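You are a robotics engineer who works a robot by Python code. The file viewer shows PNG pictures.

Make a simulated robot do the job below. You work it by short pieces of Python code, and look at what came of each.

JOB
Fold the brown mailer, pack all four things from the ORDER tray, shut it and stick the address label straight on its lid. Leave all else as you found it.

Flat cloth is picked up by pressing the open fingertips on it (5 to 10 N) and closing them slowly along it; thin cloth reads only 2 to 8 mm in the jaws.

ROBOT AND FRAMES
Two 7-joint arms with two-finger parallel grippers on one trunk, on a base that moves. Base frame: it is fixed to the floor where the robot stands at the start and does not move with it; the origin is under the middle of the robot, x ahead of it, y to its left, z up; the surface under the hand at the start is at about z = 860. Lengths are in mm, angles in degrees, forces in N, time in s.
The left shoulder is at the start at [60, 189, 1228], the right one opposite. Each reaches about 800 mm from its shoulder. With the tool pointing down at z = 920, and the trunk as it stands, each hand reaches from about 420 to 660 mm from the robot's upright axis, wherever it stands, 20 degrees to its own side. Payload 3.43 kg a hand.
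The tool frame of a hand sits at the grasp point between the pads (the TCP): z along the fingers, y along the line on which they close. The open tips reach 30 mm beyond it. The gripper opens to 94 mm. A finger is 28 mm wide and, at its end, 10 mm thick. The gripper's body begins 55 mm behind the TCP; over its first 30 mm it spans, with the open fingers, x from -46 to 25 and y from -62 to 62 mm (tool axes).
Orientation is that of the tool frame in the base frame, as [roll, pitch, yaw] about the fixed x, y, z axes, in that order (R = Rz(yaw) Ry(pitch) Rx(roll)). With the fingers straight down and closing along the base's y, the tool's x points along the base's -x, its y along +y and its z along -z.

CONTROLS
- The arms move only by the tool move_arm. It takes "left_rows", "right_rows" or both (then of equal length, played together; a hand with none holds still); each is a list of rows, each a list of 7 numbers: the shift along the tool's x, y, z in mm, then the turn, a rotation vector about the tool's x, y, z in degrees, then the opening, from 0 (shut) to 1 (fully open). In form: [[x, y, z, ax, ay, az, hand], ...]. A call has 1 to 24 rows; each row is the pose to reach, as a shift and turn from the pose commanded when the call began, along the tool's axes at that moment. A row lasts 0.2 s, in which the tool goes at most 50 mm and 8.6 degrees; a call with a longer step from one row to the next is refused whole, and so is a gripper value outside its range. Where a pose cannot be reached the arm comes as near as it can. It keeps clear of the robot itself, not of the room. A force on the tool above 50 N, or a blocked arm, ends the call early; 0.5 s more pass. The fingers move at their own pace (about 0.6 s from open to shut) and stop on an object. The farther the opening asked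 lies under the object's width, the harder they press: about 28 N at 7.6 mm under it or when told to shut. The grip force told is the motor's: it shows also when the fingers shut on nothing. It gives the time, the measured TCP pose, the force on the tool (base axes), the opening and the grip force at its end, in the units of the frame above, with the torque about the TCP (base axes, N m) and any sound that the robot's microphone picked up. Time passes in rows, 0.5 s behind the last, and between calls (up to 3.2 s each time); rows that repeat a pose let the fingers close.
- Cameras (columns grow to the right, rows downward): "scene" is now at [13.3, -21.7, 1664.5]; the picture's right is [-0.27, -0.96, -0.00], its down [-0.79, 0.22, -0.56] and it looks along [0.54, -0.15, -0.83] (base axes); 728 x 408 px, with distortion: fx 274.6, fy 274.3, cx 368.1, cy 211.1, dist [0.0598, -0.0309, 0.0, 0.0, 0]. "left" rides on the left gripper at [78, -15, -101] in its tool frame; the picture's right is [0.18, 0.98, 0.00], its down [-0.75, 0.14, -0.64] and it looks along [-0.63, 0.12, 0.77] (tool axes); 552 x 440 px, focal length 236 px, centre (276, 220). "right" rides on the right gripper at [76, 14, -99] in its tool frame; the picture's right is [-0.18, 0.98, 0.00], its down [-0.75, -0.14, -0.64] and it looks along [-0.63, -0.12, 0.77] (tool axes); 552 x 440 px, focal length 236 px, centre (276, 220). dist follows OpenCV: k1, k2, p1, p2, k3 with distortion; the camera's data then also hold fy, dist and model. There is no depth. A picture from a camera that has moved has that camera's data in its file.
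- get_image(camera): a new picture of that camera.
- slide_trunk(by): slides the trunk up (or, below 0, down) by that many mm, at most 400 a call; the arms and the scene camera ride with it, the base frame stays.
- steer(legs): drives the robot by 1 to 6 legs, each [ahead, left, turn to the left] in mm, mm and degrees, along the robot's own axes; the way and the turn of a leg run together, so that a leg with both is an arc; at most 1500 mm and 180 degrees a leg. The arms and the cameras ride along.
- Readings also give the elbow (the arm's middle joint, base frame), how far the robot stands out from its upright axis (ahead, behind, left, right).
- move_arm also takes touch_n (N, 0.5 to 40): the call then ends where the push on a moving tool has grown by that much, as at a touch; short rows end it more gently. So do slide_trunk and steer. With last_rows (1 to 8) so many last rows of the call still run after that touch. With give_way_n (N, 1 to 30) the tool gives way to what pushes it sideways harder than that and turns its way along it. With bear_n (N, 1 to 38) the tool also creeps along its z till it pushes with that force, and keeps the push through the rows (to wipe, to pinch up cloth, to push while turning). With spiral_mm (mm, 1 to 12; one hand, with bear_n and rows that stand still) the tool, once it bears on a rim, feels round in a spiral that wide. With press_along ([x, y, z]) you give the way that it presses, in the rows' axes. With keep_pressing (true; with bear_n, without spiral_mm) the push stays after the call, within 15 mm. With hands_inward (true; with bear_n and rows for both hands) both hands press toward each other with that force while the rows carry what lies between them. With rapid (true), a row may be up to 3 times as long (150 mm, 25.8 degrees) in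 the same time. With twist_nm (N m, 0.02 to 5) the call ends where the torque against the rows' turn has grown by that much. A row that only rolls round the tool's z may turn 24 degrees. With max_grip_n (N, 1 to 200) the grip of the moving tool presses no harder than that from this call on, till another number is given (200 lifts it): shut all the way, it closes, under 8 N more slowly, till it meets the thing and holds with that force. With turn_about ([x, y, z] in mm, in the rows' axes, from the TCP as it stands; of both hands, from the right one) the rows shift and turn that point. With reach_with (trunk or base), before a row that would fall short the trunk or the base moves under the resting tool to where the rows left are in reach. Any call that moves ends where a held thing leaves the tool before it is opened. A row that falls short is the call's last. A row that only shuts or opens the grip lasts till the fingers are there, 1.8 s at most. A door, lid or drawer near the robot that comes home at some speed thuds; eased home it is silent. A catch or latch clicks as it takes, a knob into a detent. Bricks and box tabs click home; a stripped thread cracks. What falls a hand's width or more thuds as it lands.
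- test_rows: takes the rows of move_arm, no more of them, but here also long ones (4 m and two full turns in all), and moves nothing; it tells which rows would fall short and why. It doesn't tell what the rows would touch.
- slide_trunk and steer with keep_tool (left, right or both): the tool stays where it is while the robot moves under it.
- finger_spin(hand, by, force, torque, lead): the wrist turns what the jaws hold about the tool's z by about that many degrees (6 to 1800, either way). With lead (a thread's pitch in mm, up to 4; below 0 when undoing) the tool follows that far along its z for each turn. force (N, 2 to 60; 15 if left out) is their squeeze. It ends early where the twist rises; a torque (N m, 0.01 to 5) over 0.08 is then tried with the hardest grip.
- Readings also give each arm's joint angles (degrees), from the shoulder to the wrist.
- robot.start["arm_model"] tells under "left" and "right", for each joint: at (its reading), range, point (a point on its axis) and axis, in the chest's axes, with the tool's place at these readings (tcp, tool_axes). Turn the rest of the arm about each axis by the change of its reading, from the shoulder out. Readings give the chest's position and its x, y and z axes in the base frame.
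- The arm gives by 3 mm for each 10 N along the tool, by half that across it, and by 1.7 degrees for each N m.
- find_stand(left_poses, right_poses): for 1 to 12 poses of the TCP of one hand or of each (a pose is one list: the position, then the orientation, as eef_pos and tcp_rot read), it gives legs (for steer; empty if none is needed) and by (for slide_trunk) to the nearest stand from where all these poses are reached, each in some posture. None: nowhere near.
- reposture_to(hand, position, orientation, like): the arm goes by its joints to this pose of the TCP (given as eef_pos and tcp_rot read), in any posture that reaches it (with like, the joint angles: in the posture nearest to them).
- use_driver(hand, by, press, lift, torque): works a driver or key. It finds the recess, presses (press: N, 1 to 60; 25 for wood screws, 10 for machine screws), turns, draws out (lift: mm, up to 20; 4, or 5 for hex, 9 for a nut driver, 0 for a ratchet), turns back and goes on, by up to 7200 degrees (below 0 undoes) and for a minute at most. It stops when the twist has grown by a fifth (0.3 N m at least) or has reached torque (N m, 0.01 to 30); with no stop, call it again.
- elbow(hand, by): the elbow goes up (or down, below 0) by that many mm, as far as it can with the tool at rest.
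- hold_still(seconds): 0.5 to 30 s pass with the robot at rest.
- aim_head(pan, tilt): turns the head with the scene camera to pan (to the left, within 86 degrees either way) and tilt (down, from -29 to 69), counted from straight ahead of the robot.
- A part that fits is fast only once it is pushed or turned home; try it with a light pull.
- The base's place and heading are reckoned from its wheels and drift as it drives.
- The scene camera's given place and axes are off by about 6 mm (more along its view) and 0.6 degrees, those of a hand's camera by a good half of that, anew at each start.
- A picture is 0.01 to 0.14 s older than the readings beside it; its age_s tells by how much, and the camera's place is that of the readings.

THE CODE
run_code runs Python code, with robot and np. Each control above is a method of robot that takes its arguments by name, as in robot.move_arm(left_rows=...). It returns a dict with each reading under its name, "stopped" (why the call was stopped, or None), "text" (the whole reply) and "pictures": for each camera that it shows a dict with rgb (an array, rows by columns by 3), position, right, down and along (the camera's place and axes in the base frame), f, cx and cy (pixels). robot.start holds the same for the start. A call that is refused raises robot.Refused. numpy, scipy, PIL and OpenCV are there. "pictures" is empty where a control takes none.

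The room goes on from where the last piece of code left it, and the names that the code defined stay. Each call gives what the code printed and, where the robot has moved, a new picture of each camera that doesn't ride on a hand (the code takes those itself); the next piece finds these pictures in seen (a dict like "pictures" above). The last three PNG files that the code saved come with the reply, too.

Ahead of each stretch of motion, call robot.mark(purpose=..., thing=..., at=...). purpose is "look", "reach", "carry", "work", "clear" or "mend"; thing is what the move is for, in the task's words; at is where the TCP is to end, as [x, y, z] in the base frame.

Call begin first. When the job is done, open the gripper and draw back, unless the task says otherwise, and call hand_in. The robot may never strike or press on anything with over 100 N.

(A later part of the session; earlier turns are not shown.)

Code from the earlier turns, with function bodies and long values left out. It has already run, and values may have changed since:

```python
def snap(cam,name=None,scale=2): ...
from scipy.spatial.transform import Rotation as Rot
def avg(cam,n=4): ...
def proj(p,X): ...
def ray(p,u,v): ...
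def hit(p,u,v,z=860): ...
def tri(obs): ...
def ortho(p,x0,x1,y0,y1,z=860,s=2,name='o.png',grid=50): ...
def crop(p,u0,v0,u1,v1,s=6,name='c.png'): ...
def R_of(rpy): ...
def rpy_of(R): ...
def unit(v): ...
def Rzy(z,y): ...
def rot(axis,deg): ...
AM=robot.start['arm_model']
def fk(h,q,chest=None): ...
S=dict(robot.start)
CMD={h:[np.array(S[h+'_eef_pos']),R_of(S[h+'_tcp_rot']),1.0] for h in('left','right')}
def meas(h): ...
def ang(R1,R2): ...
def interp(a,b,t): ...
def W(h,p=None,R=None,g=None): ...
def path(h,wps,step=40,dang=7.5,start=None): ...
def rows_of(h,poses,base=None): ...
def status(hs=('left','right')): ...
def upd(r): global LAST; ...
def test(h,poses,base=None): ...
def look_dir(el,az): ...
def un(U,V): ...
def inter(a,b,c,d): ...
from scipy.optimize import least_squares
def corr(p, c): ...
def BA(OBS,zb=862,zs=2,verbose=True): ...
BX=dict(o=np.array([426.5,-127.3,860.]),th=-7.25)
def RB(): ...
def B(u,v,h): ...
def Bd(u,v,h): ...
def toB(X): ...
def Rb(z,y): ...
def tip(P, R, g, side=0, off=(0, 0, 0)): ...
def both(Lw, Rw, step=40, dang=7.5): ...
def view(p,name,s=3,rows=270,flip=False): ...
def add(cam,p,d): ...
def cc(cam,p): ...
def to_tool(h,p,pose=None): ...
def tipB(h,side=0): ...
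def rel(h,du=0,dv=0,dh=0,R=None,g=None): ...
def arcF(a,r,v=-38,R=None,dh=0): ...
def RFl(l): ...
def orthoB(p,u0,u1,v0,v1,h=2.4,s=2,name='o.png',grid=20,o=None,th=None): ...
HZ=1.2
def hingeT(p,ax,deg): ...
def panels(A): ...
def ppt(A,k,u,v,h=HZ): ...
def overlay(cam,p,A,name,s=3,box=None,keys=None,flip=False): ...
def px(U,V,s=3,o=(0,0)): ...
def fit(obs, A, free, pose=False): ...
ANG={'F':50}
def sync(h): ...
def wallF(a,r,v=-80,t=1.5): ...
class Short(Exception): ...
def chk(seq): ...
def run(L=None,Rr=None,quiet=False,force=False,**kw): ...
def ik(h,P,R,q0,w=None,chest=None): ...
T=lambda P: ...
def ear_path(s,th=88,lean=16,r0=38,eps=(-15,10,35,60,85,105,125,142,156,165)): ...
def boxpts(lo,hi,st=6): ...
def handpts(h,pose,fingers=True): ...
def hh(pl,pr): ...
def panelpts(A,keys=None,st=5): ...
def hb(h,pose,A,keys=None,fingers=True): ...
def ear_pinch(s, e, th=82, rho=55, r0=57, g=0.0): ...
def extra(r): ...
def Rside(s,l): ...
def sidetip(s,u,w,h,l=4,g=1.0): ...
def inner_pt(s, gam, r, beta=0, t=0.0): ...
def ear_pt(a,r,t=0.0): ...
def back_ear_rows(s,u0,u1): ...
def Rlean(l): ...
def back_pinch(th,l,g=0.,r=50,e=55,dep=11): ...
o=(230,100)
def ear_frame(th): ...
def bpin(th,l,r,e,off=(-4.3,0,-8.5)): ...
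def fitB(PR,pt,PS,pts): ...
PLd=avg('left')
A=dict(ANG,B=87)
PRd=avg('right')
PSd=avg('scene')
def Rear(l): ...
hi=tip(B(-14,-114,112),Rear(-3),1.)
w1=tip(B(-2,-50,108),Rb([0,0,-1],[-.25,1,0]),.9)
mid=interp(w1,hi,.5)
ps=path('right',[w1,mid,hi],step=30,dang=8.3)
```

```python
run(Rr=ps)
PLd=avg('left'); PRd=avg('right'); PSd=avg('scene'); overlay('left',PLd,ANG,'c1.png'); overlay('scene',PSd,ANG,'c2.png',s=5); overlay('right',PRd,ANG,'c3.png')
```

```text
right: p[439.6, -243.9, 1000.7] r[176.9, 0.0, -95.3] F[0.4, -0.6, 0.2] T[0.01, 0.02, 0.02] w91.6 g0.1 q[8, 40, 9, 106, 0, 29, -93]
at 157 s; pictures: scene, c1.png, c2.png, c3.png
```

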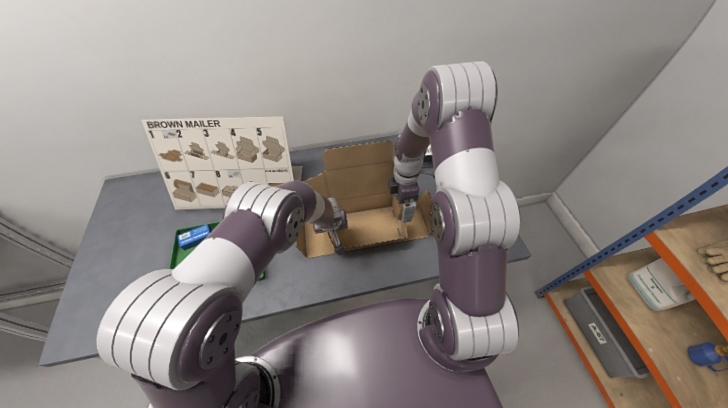

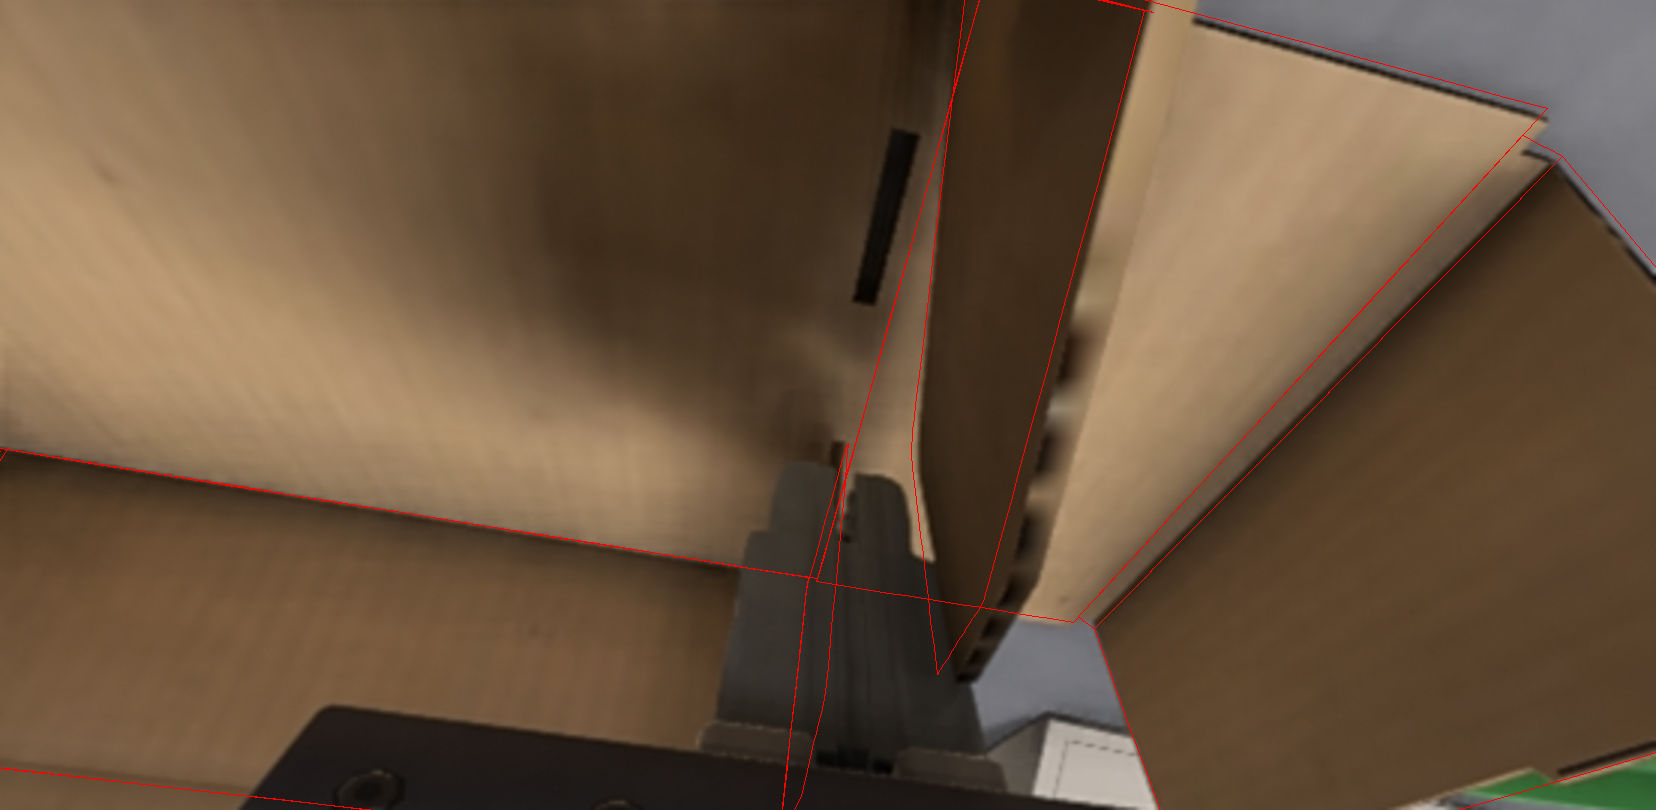

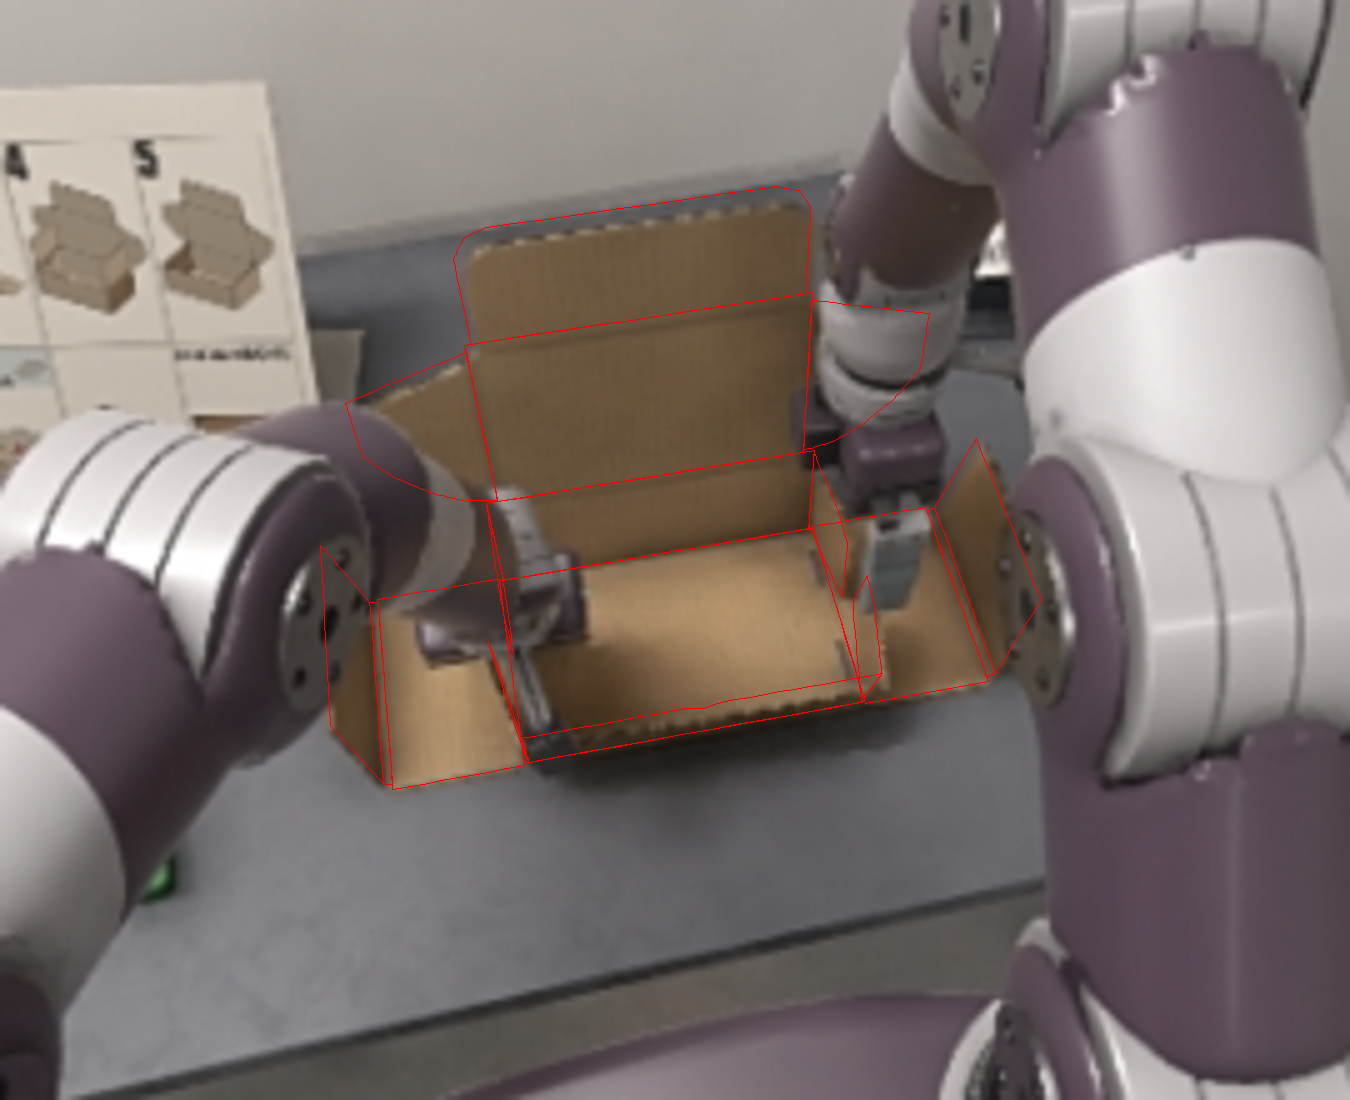

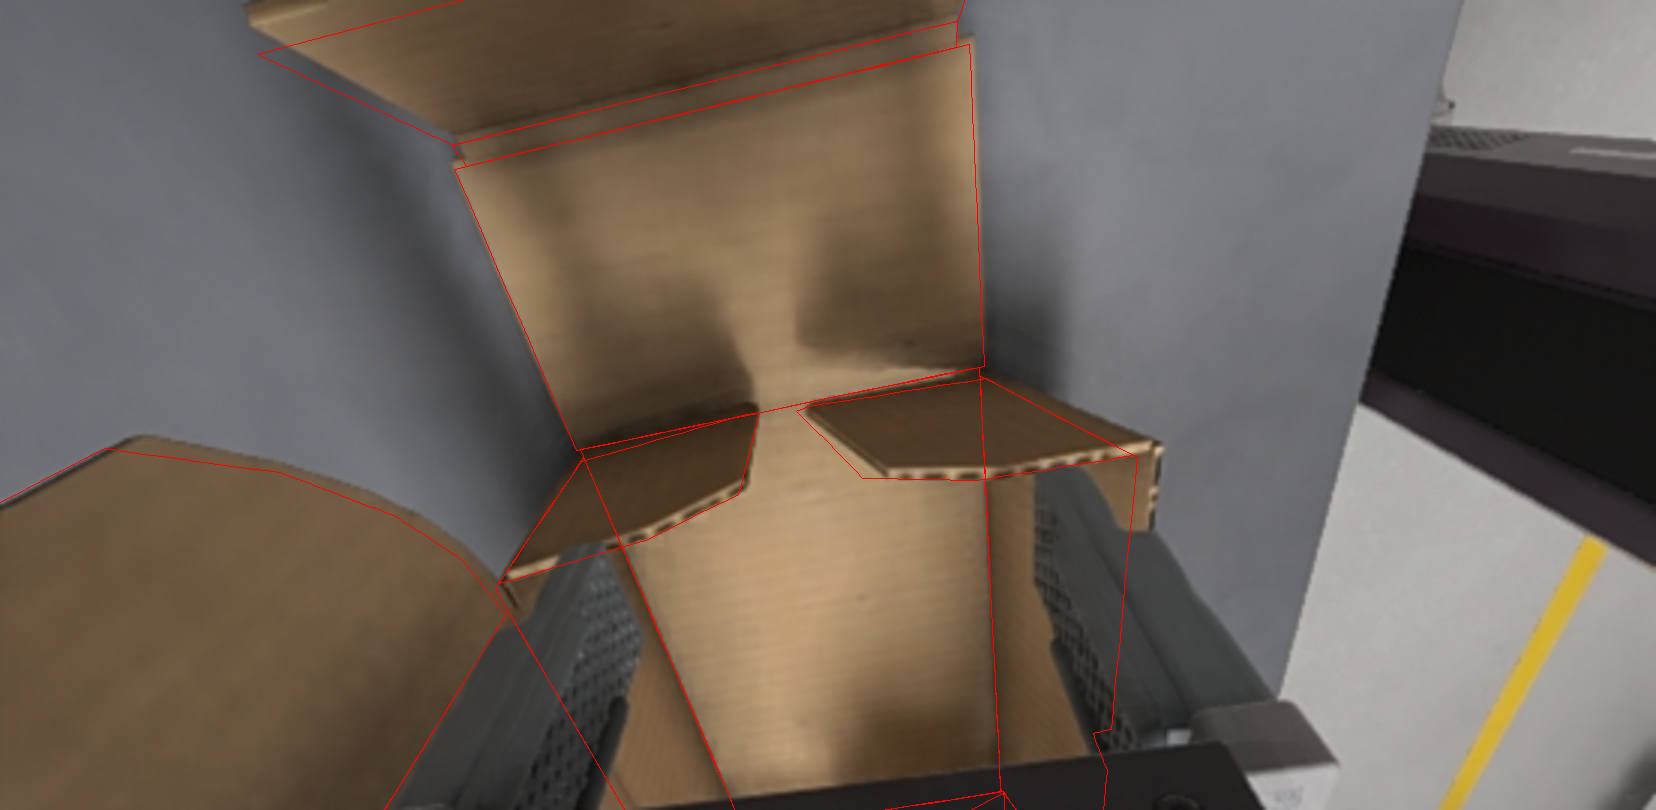

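```python
status()
print(ANG, BX)
```

```text
left: p[464.6, -24.1, 922.8] r[179.9, 22.3, 174.8] F[-3.7, 0.9, 13.8] T[0.11, -0.58, 0.13] w2.5 g28.3 q[-32, 26, 66, 60, -50, 13, 75]
 right: p[439.6, -243.9, 1000.7] r[176.9, 0.0, -95.3] F[0.4, -0.6, 0.2] T[0.01, 0.02, 0.02] w91.6 g0.1 q[8, 40, 9, 106, 0, 29, -93]
{'F': 74, 'eFR': 82, 'sR': 35, 'iR': 43.26232429058966, 'eBR': 84.5, 'eFL': 81, 'sL': 36, 'iL': 43.32613785496369, 'eBL': 90, 'B': 86, 'lid': 0} {'o': array([ 459.27943547, -131.6759383 ,  860.        ]), 'th': np.float64(-5.251716729925248)}
at 157 s; pictures: none, as the robot has not moved
```

```python
ANG['F']=71
PS=avg('scene'); PR=avg('right'); PL=avg('left')
overlay('scene',PS,ANG,'a.png',s=5)
overlay('right',PR,ANG,'b.png',s=3,box=(0,0,552,330))
overlay('left',PL,ANG,'c.png',s=3,box=(0,0,552,330))
print(HZ)
```

```text
1.2
at 157 s; pictures: a.png, b.png, c.png
```

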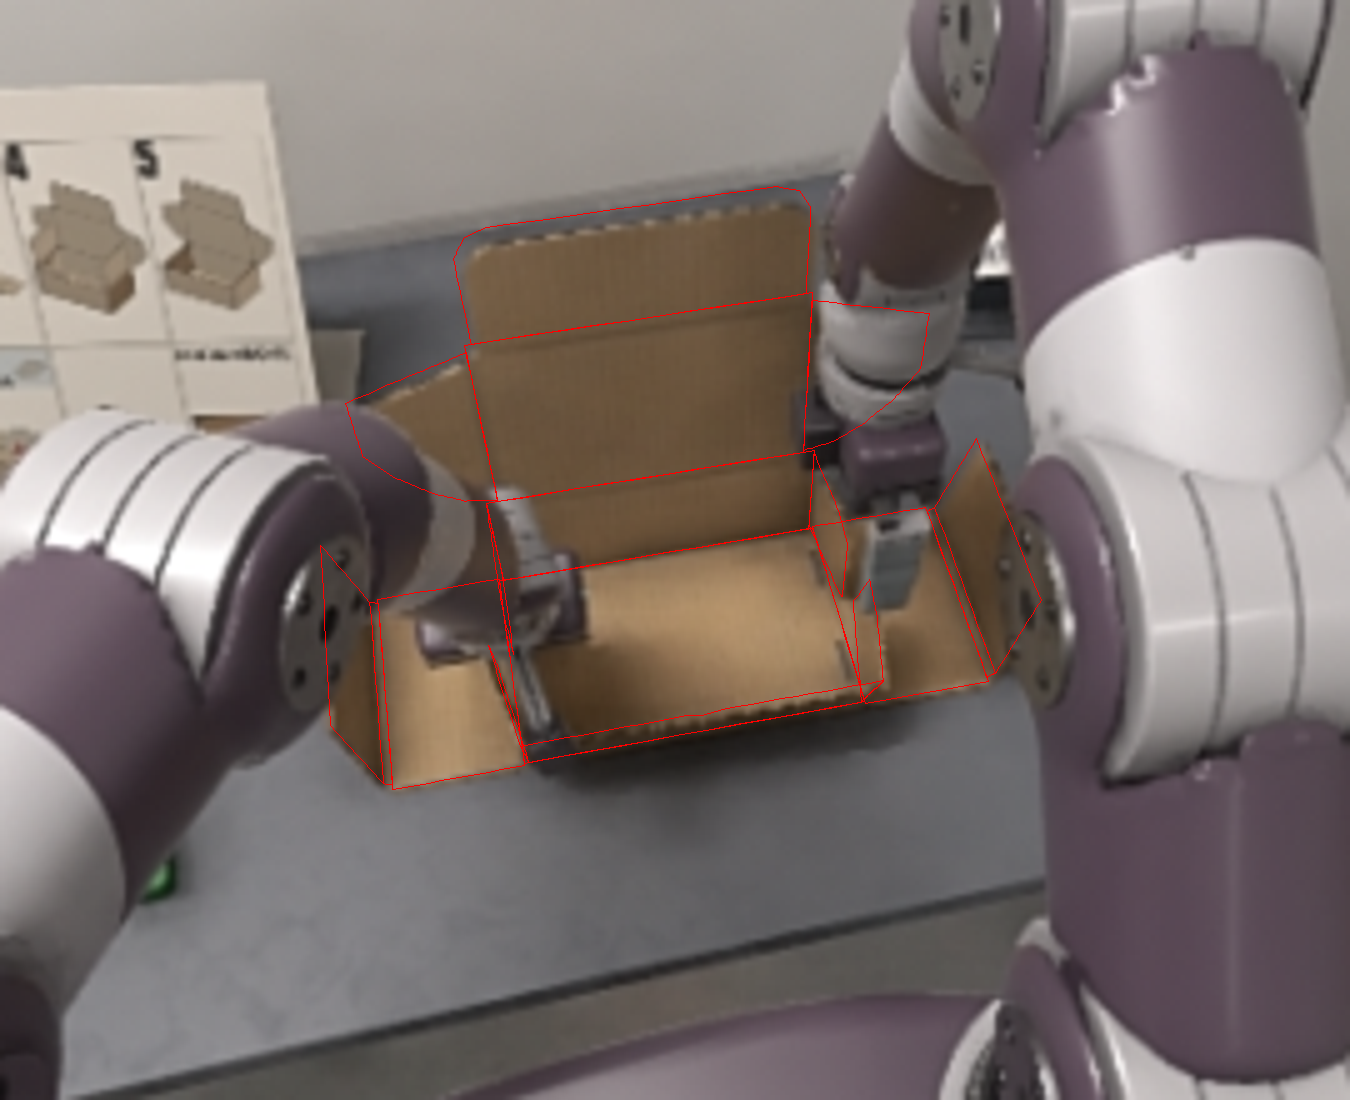

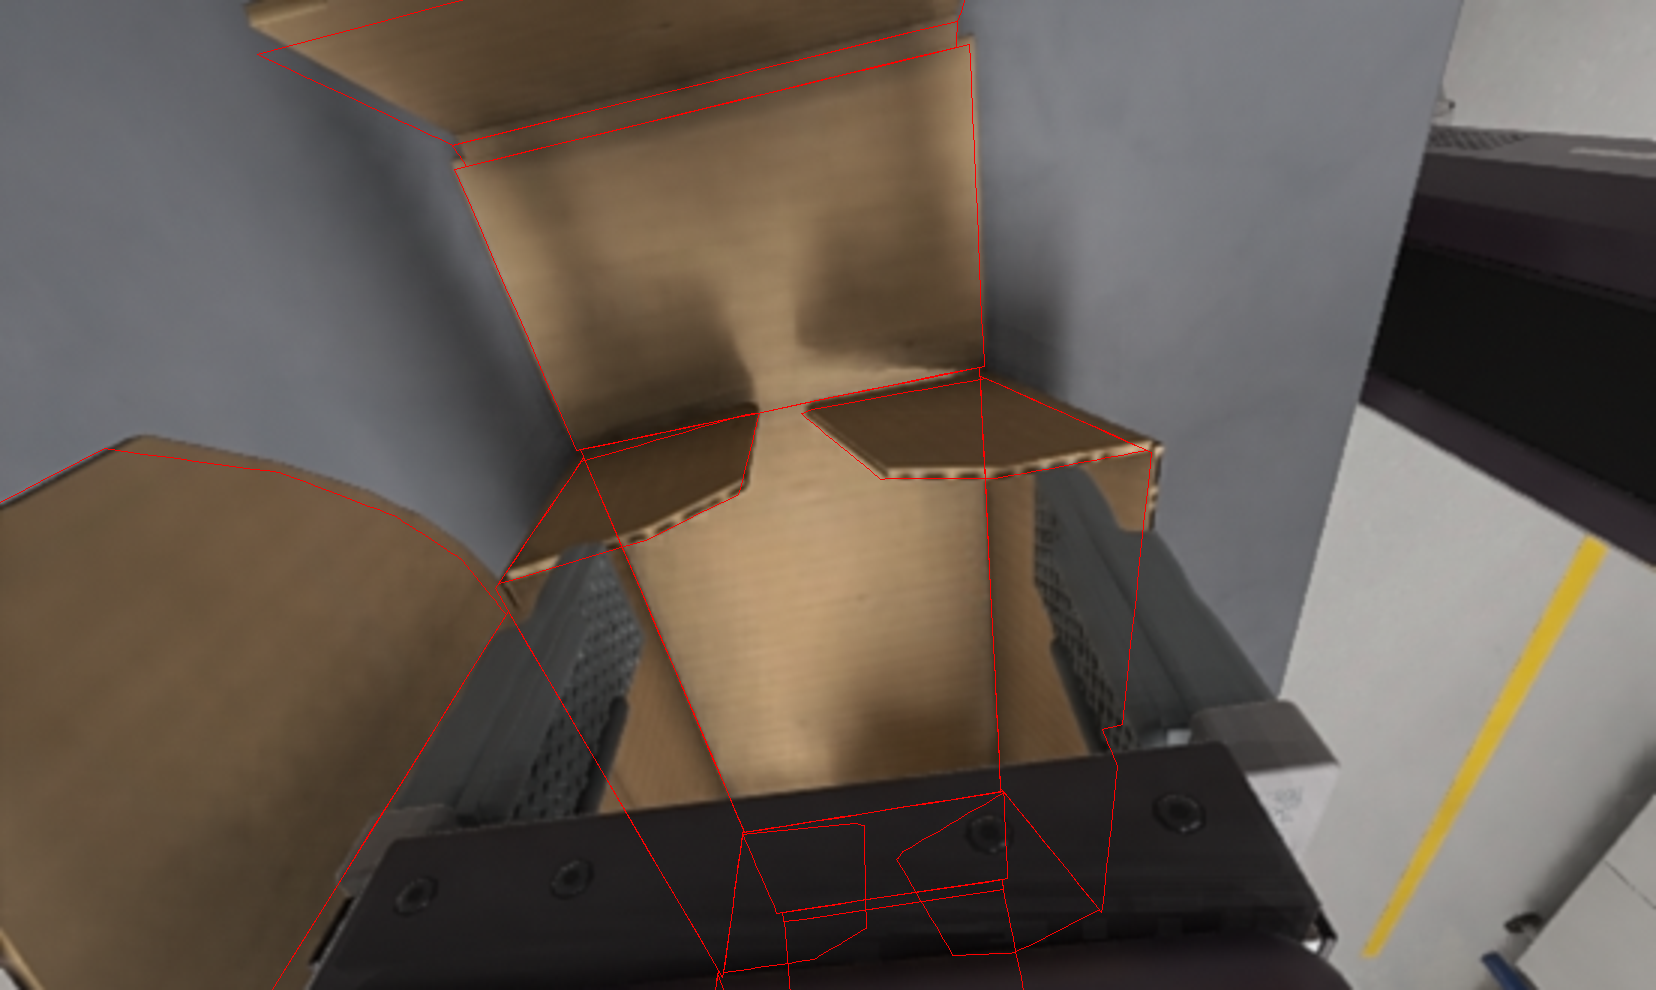

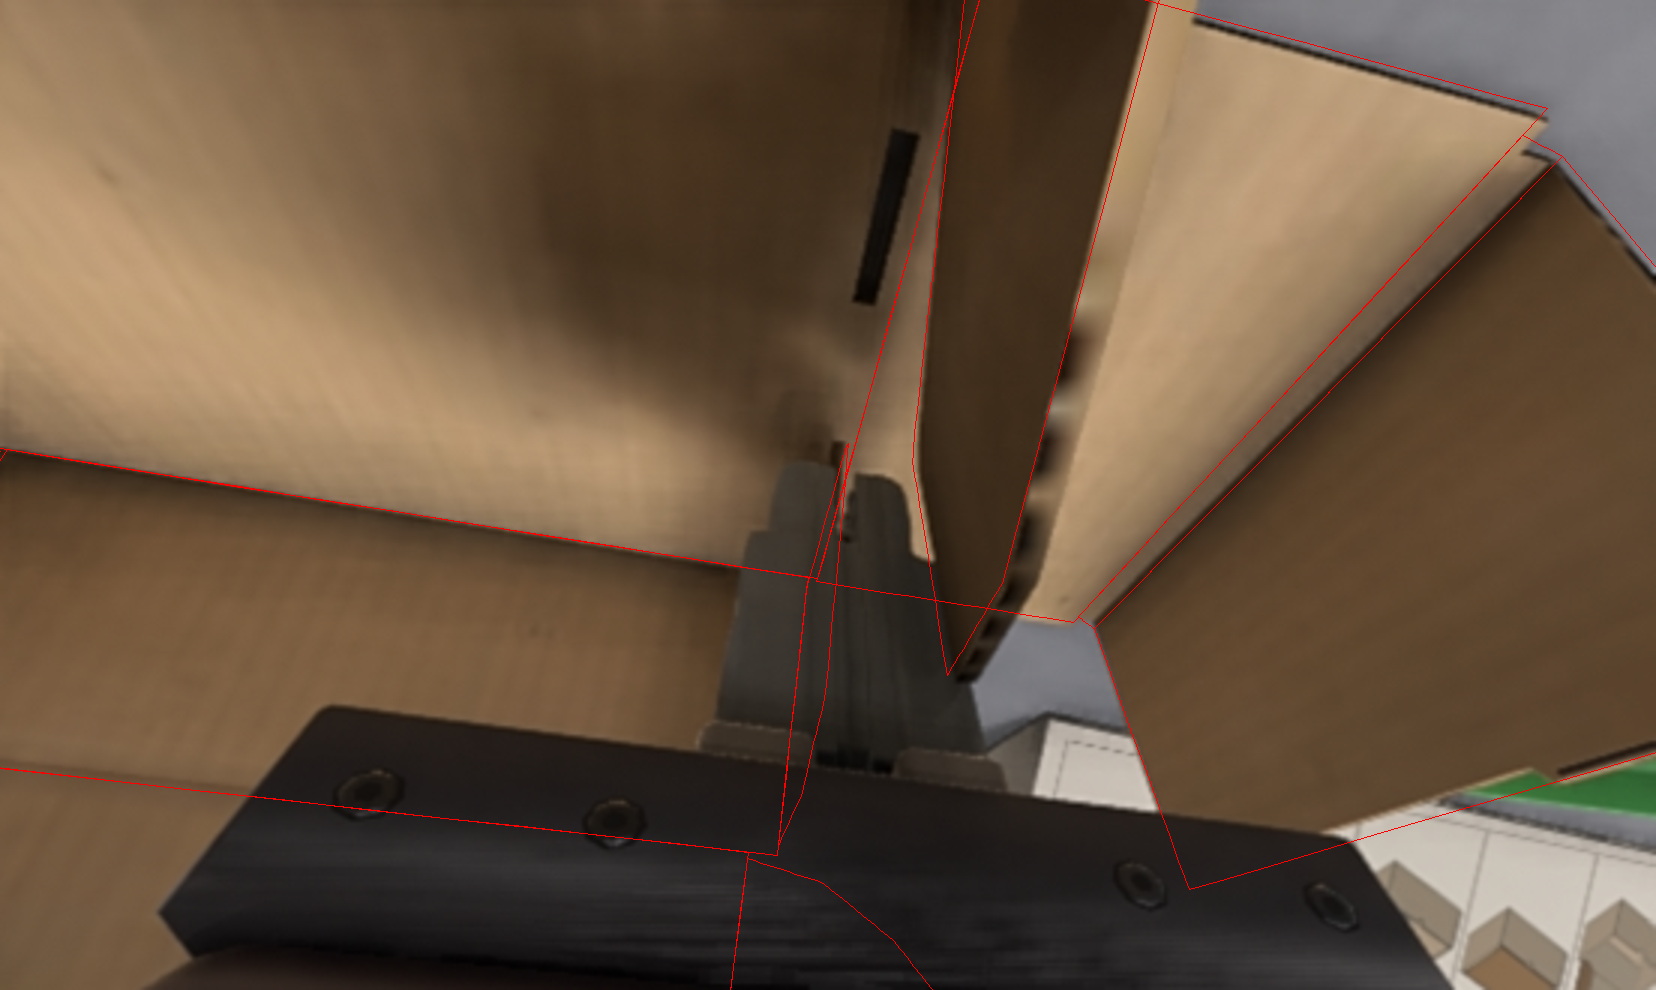

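```python
obs=[('right',PR,'eFR',(-135.4,-176.8),px(888,473)),('right',PR,'F',(-153.4,-109.5),px(1157,446)),('right',PR,'eBR',(135.4,-176.8),px(745,485)),('right',PR,'eFR',(-76.8,-176.8),px(808,409))]
fit(obs,ANG,['F','eFR','B','eBR'])
for k,sg in(('eFR',-1),('eBR',1)):
    print(k,[ppt(ANG,k,sg*(71+r),-(109.5+e)).round(1) for e,r in((0,81),(20,79.6),(42.7,77.8),(67.3,64.4))])
print(tipB('right',1),tipB('right',-1),toB(CMD['right'][0]),toB(meas('right')[0]))
```

```text
{'F': 69.6, 'eFR': 80.6, 'B': 87.8, 'eBR': 83.4} pose [ 459.3 -131.7  860. ] -5.25 res [ 0.4 -0.1  0.4  1.2  0.   0.  -1.7  0.2]
eFR [array([ -99.3, -109.5,   77.1]), array([ -80.3, -112.8,   82.7]), array([ -58.7, -116.5,   88.8]), array([ -31.3, -120.5,   84.7])]
eBR [array([  74.2, -109.5,   82.1]), array([  54.3, -111.8,   81.5]), array([  31.7, -114.4,   80.6]), array([   6.7, -117.3,   68.2])]
[ -56.68012022 -113.51434684  113.22070952] [  34.78580631 -113.59142538  108.26709026] [ -12.42992131 -114.          141.95888604] [  -9.32479314 -113.55425328  140.7       ]
at 157 s; pictures: none, as the robot has not moved
```

```python
w=tip(B(-16.5,-115,89.5),Rear(-4.8),1.)
robot.mark(purpose='work',thing='mailer: hold front and back walls up by the right ears',at=list(map(float,w[0]-[0,0,6])))
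r=run(Rr=path('right',[w],step=12))
print(tipB('right',1),tipB('right',-1))
r=run(Rr=[CMD['right']]*5,bear_n=20,keep_pressing=True)
print(tipB('right',1),tipB('right',-1))
PR=avg('right'); overlay('right',PR,ANG,'b.png',s=3,box=(0,0,552,330))
```

```text
right: p[437.3, -245.4, 977.9] r[174.9, 0.0, -95.3] F[-0.2, -0.1, 0.7] T[-0.02, 0.0, 0.0] w91.6 g0.1 q[8, 43, 9, 103, -1, 29, -92]
[ -59.76333354 -115.21778861   92.09012683] [  31.47399565 -115.29467451   83.94740924]
 right: p[434.7, -245.0, 973.6] r[175.1, -0.2, -95.2] F[-2.8, -0.7, 19.4] T[0.01, 0.24, 0.0] w93.2 g0.0 q[8, 44, 10, 103, -1, 28, -92]
[ -63.09563615 -115.232804     87.69022758] [  29.76373271 -115.17677517   79.72941885]
at 160 s; pictures: scene, b.png
```

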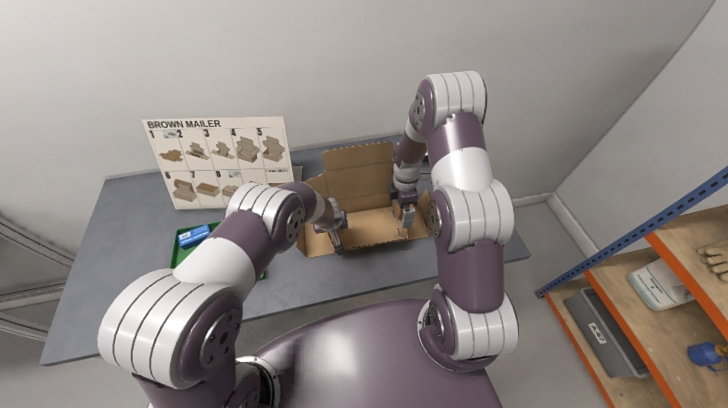

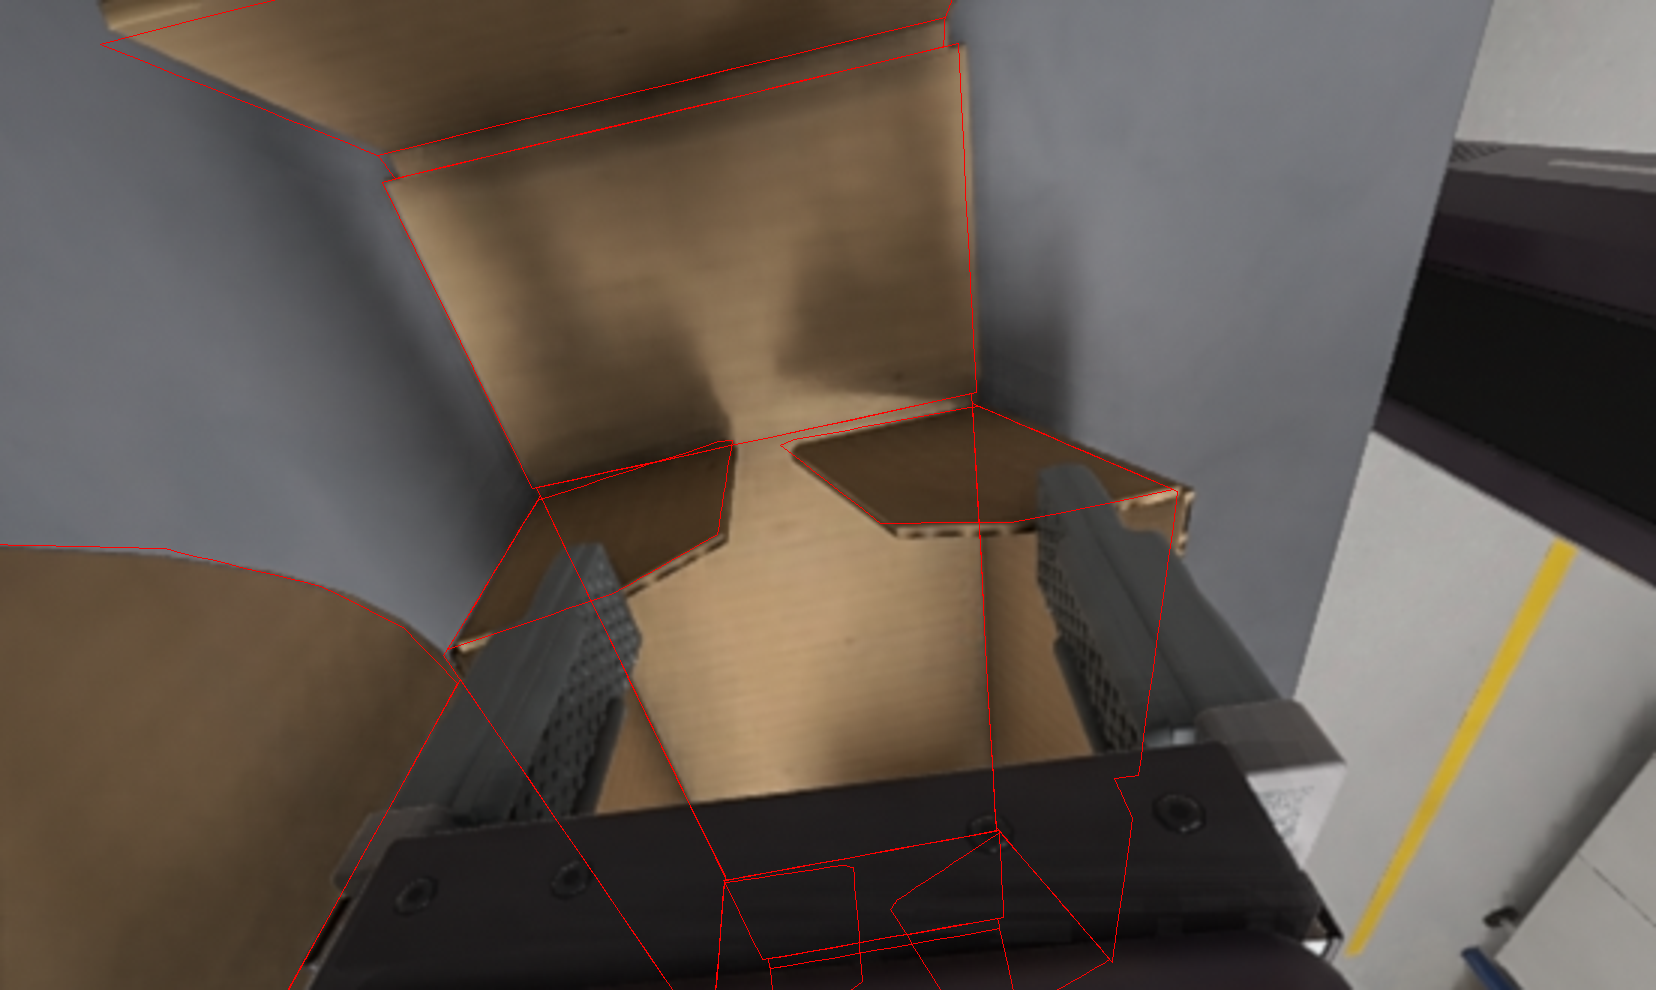

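```python
pm,Rm=meas('left'); print(toB(CMD['left'][0]),toB(pm))
w0=[pm+Bd(1,0,0),CMD['left'][1],0.13]
w1=[pm+Bd(3,0,3),CMD['left'][1],0.13]
w2=[pm+Bd(5,2,66),Rlean(16) if False else CMD['left'][1],0.15]
w3=sidetip(1,0,233,108,15,0.64)
print(toB(w2[0]+w2[1]@[0,0,30]),toB(w3[0]),ang(w2[1],w3[1]))
rows=[w0,w1]+path('left',[w2,w3],step=33,start=w1)
ANG['F']=69.6
print([round(hb('left',x,ANG,['iL','lid','dL','B','eFL','F']),1) for x in rows])
print(chk({'left':rows}))
for be,l,g,pos in((0,15,.64,(203,2.6)),(90,55,1,(114,45))):
    x=sidetip(1,0,pos[0],pos[1],l,g); print(ik('left',x[0],x[1],S['left_joint_pos'] if 'left_joint_pos' in S else None))
```

```text
[ -9.49577051 108.5         58.9672116 ] [ -6.12332963 107.26574272  61.1       ]
[  9.65486055 109.26574272  99.10302487] [-2.16119232e-14  2.11709522e+02  1.44763052e+02] 25.803016755511763
[np.float64(2.3), np.float64(5.1), np.float64(17.1), np.float64(29.3), np.float64(29.1), np.float64(32.9), np.float64(19.1), np.float64(29.1)]
every row is in reach
Traceback (most recent call last):
  File "code73", line 13, in <module>
    x=sidetip(1,0,pos[0],pos[1],l,g); print(ik('left',x[0],x[1],S['left_joint_pos'] if 'left_joint_pos' in S else None))
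                                            ~~^^^^^^^^^^^^^^^^^^^^^^^^^^^^^^^^^^^^^^^^^^^^^^^^^^^^^^^^^^^^^^^^^^^^^^^^^
  File "code27", line 40, in ik
    s=least_squares(f,np.clip(q0,lo+.1,hi-.1),bounds=(lo,hi)); return s.x,np.linalg.norm(s.fun[:6])
ValueError: Initial guess is outside of provided bounds
at 160 s; pictures: scene
```

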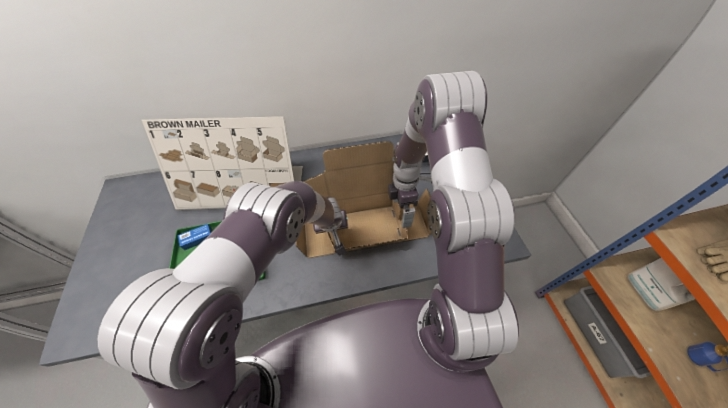

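```python
print([k for k in S.keys()])
def jq(h):
    for k in S:
        if k.startswith(h) and 'joint' in k: return np.array(S[k],float)
def nut(s,l,a=45,u=0,dw=0):
    # symmetric nutcracker pose about the apex of the upright side wall
    wd=2*a*np.sin(np.radians(l))+8.2*np.cos(np.radians(l))
    return sidetip(s,u,113.7+dw,86-a,l,min(1,wd/94))
K=[sidetip(1,0,262,60,50,.6),sidetip(1,0,262,14,55,.6),sidetip(1,0,207,9.5,55,.68),sidetip(1,0,186,12,55,.74),sidetip(1,0,165,42,55,.78),sidetip(1,0,136,54,53,.8),nut(1,51),nut(1,25),nut(1,0)]
q=jq('left')
for x in K:
    q,e=ik('left',x[0],x[1],q); print(x[0].round(0),np.round(q),round(e,2), 'lowest',handpts('left',x)[:,2].min().round(1), 'over tray',(lambda P:P[P[:,1]>190][:,2].min() if (P[:,1]>190).any() else None)(handpts('left',x)),'hh',round(hh(x,CMD['right'])))
```

```text
['stopped', 'text', 't', 'left_eef_pos', 'left_tcp_rot', 'left_contact_force', 'left_torque', 'left_gripper_width', 'left_finger_force', 'left_joint angles', 'left_elbow', 'right_eef_pos', 'right_tcp_rot', 'right_contact_force', 'right_torque', 'right_gripper_width', 'right_finger_force', 'right_joint angles', 'right_elbow', 'trunk travel left (down, up)', 'robot x, y, heading', 'stands out', 'chest position', 'chest axes', 'head pan, tilt', 'pictures', 'arm_model', "left joints allow a turn about the tool's z of", "right joints allow a turn about the tool's z of", 'stopped in row 11 (left hand)', 'left_mean force', 'left_still pressing with', 'right_mean force', 'stopped in row 10 (right hand)', 'stopped in row 5 (right hand)', 'stopped in row 14 (right hand)', 'right hand out of reach, approached as far as the arm can', 'stops so far', 'stopped in row 8 (left hand)', 'right_still pressing with', 'stopped in row 6 (left hand)']
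[484. 134. 961.] [  13.   49.   40.   59. -127.  -65.  124.] 0.03 lowest 912.3 over tray 946.4603057672455 hh 293
[484. 138. 914.] [  15.   61.   38.   51. -125.  -69.  120.] 0.0 lowest 865.8 over tray 892.605121731634 hh 309
[479.  81. 913.] [   8.   58.   41.   54. -118.  -65.  119.] 0.0 lowest 861.3 over tray 905.939050504195 hh 252
[477.  58. 918.] [   5.   56.   42.   55. -115.  -63.  119.] 0.0 lowest 863.8 over tray 926.8808965414631 hh 227
[475.  36. 949.] [   2.   50.   43.   60. -114.  -62.  121.] 0.0 lowest 893.8 over tray 1006.2517874187258 hh 194
[472.   5. 962.] [  -3.   46.   44.   63. -111.  -59.  123.] 0.0 lowest 906.0 over tray 1048.7718704740778 hh 160
[470. -19. 949.] [  -7.   47.   44.   62. -109.  -55.  124.] 0.0 lowest 893.2 over tray 1061.2568335952155 hh 142
[469. -26. 938.] [ -17.   43.   37.   69. -133.  -34.  152.] 0.01 lowest 896.8 over tray None hh 142
[469. -23. 931.] [ -23.   66.  -12.  103. -155.  -20.  172.] 42.37 lowest 901.0 over tray None hh 110
at 160 s; pictures: none, as the robot has not moved
```

```python
print([j['range'] for j in robot.start['arm_model']['left']['joints']] if 'joints' in robot.start['arm_model']['left'] else robot.start['arm_model']['left'])
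def tst(h,wps):
    return robot.test_rows(**{h+'_rows':rows_of(h,wps)})['text']
print(tst('left',[w0,w2,sidetip(1,0,215,112,22,.3)]+K))
print(S['left_elbow'],S['chest position'],S['trunk travel left (down, up)'])
```

```text
{'at': [-39.45, 15.44, 9.86, 104.82, 0.0, 49.88, 39.44], 'range': [[-129.0, 129.0], [-18.0, 155.0], [-26.0, 95.0], [2.0, 147.0], [-164.0, 164.0], [-115.0, 55.0], [-172.0, 172.0]], 'point': [[59.1, 189.8, -99.7], [59.0, 189.9, 0.3], [91.5, 163.2, 153.4], [168.0, 100.3, 282.2], [236.4, 44.0, 253.1], [345.1, -45.5, 134.7], [345.2, -45.5, 64.7]], 'axis': [[-0.0008, 0.0009, 1.0], [0.6353, 0.7722, -0.0002], [0.6353, 0.7722, -0.0002], [0.6353, 0.7722, -0.0002], [-0.5911, 0.4864, 0.6434], [0.6353, 0.7722, -0.0001], [-0.0009, 0.001, 1.0]], 'slides': [False, False, False, False, False, False, False], 'tcp': [345.3, -45.7, -70.3], 'tool_axes': [[-1.0, 0.0001, -0.0009], [0.0001, 1.0, -0.001], [0.0009, -0.001, -1.0]]}
left hand would fall short: row 4, 5, 6, 7, 8, 9 (row 4: joint 6 at its end (1 is at the shoulder); short by 15.0 mm and 6.0 degrees; another posture of the arm reaches the last pose; with reach_with the robot looks for a place from which the rows are in reach)
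[249.8, 69.2, 1331.7] [-1.3, -0.5, 1229.8] [-802.0, 188.0]
at 160 s; pictures: scene
```

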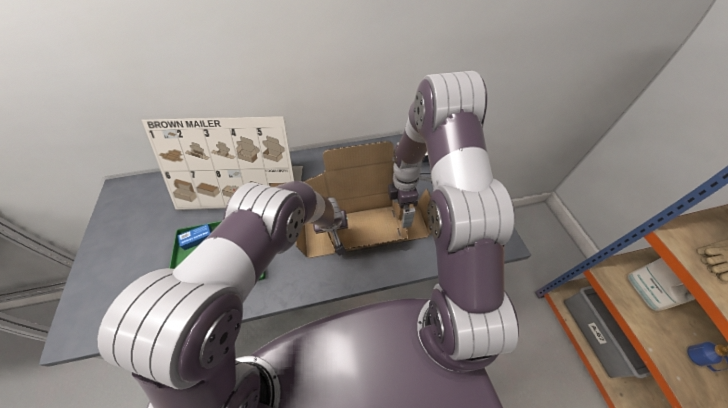

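```python
def Rsp(s,l,p):
    # lean l to side s, then pitched about the closing axis so the body leans p toward the robot
    R=Rside(s,l); z=R[:,2]*np.cos(np.radians(p))+Bd(1,0,0)*np.sin(np.radians(p)); y=R[:,1]
    return np.column_stack([np.cross(y,z),y,z])
def stp(s,u,w,h,l,g,p=0): return tip(B(u,s*w,h),Rsp(s,l,p),g,s)
def minj6(h,x,q0):
    lo,hi=np.array(AM[h]['range']).T; hi=hi.copy(); hi[5]=100; lo=lo.copy(); lo[5]=0
    def f(q):
        p,Rq,_=fk(h,q); return np.r_[p-x[0],np.degrees(Rot.from_matrix(x[1].T@Rq).as_rotvec())*4,0.03*q[5]]
    s=least_squares(f,np.clip(q0,lo+.1,hi-.1),bounds=(lo,hi)); return s.x,np.linalg.norm(s.fun[:6])
for p in (0,10,15,20,30):
  for l in (45,50,55):
    o=[]
    for w,h in((262,14),(200,10),(114,42)):
        q,e=minj6('left',stp(1,0,w,h,l,.7,p),[5,50,40,60,60,50,-55]); o.append(f'{q[5]:.0f}({e:.1f})')
    print(p,l,o,np.round(q))
```

```text
0 45 ['54(0.0)', '50(0.0)', '47(0.0)'] [ -9.  71. -12. 101.  74.  47. -62.]
0 50 ['60(0.0)', '56(0.0)', '52(0.0)'] [ -7.  73. -12. 100.  76.  52. -65.]
0 55 ['65(0.0)', '61(0.0)', '57(0.0)'] [ -5.  76. -12.  98.  77.  57. -68.]
10 45 ['48(0.0)', '46(0.0)', '43(0.0)'] [ -9.  45.  36.  82.  90.  43. -75.]
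10 50 ['53(0.0)', '51(0.0)', '48(0.0)'] [ -7.  46.  38.  79.  90.  48. -76.]
10 55 ['59(0.0)', '56(0.0)', '54(0.0)'] [ -5.  48.  39.  76.  90.  54. -77.]
15 45 ['47(0.0)', '45(0.0)', '41(0.0)'] [-10.  27.  71.  58.  90.  41. -69.]
15 50 ['52(0.0)', '51(0.0)', '47(0.0)'] [ -8.  28.  74.  53.  90.  47. -70.]
15 55 ['57(0.0)', '56(0.0)', '52(0.0)'] [ -6.  30.  77.  48.  90.  52. -69.]
20 45 ['47(0.0)', '45(0.0)', '39(0.0)'] [-11.  16.  95.  38.  90.  39. -64.]
20 50 ['52(0.0)', '50(0.0)', '44(0.0)'] [ -9.  19.  95.  36.  92.  44. -66.]
20 55 ['57(0.0)', '56(0.0)', '50(0.0)'] [ -6.  22.  95.  33.  93.  50. -68.]
30 45 ['47(0.0)', '44(0.0)', '37(0.0)'] [-14.  13.  95.  49. 119.  37. -90.]
30 50 ['53(0.0)', '49(0.0)', '43(0.0)'] [-11.  16.  95.  47. 117.  43. -89.]
30 55 ['58(0.0)', '54(0.0)', '49(0.0)'] [ -9.  19.  95.  45. 116.  49. -87.]
at 160 s; pictures: none, as the robot has not moved
```

```python
def nut(s,l,a=45,u=6,dw=0,p=11,dg=0):
    wd=2*a*np.sin(np.radians(l))+8.2*np.cos(np.radians(l))+dg
    return stp(s,u,113.7+dw,86-a,l,min(1,max(0,wd/94)),p)
T1=stp(1,6,232,104,20,.3,16); T2=stp(1,6,278,58,46,.66,12); T3=stp(1,6,274,22,48,.66,11)
K=[stp(1,6,209,10.5,48,.72,11),stp(1,6,186,13,48,.76,11),stp(1,6,165,42,49,.8,11),stp(1,6,136,50,50,.82,11),nut(1,51),nut(1,25),nut(1,0)]
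print(tst('left',[w0,w2,T1,T2,T3]+K))
rowsT=[w0,w1]+path('left',[w2,T1,T2,T3],step=36,start=w1)
print([round(float(hb('left',x,ANG,['iL','lid','dL','B','eFL','F'])),1) for x in rowsT])
print([round(float(handpts('left',x)[:,2].min()),1) for x in [T3]+K],[(lambda P:round(float(P[P[:,1]>190][:,2].min())) if (P[:,1]>190).any() else None)(handpts('left',x)) for x in [T3]+K[:2]])
```

```text
every row is in reach
[2.3, 5.1, 17.1, 29.3, 29.7, 34.7, 12.9, 21.7, 22.9, 19.2, 19.1, 23.3, 10.8, 9.6]
[872.8, 861.3, 863.8, 892.7, 900.6, 891.5, 894.4, 898.3] [899, 923, 949]
at 160 s; pictures: scene
```

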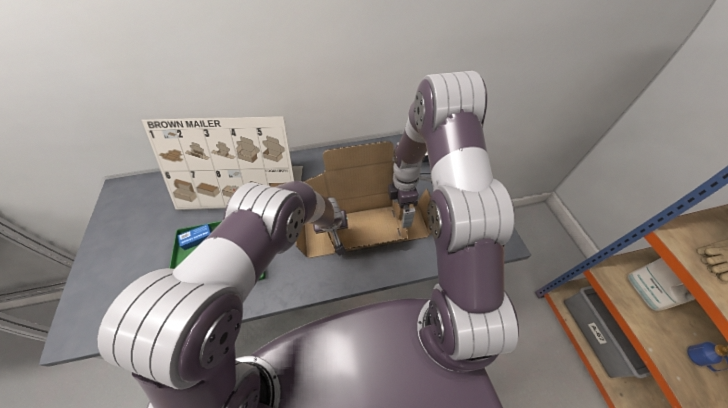

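```python
robot.mark(purpose='reach',thing='mailer: left side wall',at=list(map(float,T3[0])))
r=run(L=rowsT); status()
print(tipB('left',1),tipB('left',-1),tipB('right',1),tipB('right',-1))
PS=avg('scene'); PR=avg('right'); PL=avg('left')
overlay('scene',PS,ANG,'a.png',s=5)
overlay('right',PR,ANG,'b.png',s=3,box=(0,0,552,330))
overlay('left',PL,ANG,'c.png',s=3,box=(0,0,552,330))
```

```text
left: p[487.6, 142.5, 923.1] r[-131.3, 7.6, -177.3] F[1.4, 0.5, -0.3] T[-0.05, 0.03, 0.01] w62.6 g0.0 q[15, 49, 46, 62, 66, 55, -71]
 left: p[487.6, 142.5, 923.1] r[-131.3, 7.6, -177.3] F[1.4, 0.5, -0.3] T[-0.05, 0.03, 0.01] w62.6 g0.0 q[15, 49, 46, 62, 66, 55, -71]
 right: p[437.5, -245.2, 974.4] r[176.0, -0.2, -95.4] F[-2.4, -1.2, 19.1] T[-0.06, -0.2, -0.08] w93.2 g0.1 q[8, 46, 5, 106, -1, 27, -92]
[  9.0395702  274.54791529  20.1658781 ] [  8.59508099 232.76861283  66.78188731] [ -59.87624409 -115.00840513   87.72389269] [  33.0963553  -115.27171552   81.22262894]
at 164 s; pictures: scene, a.png, b.png, c.png
```

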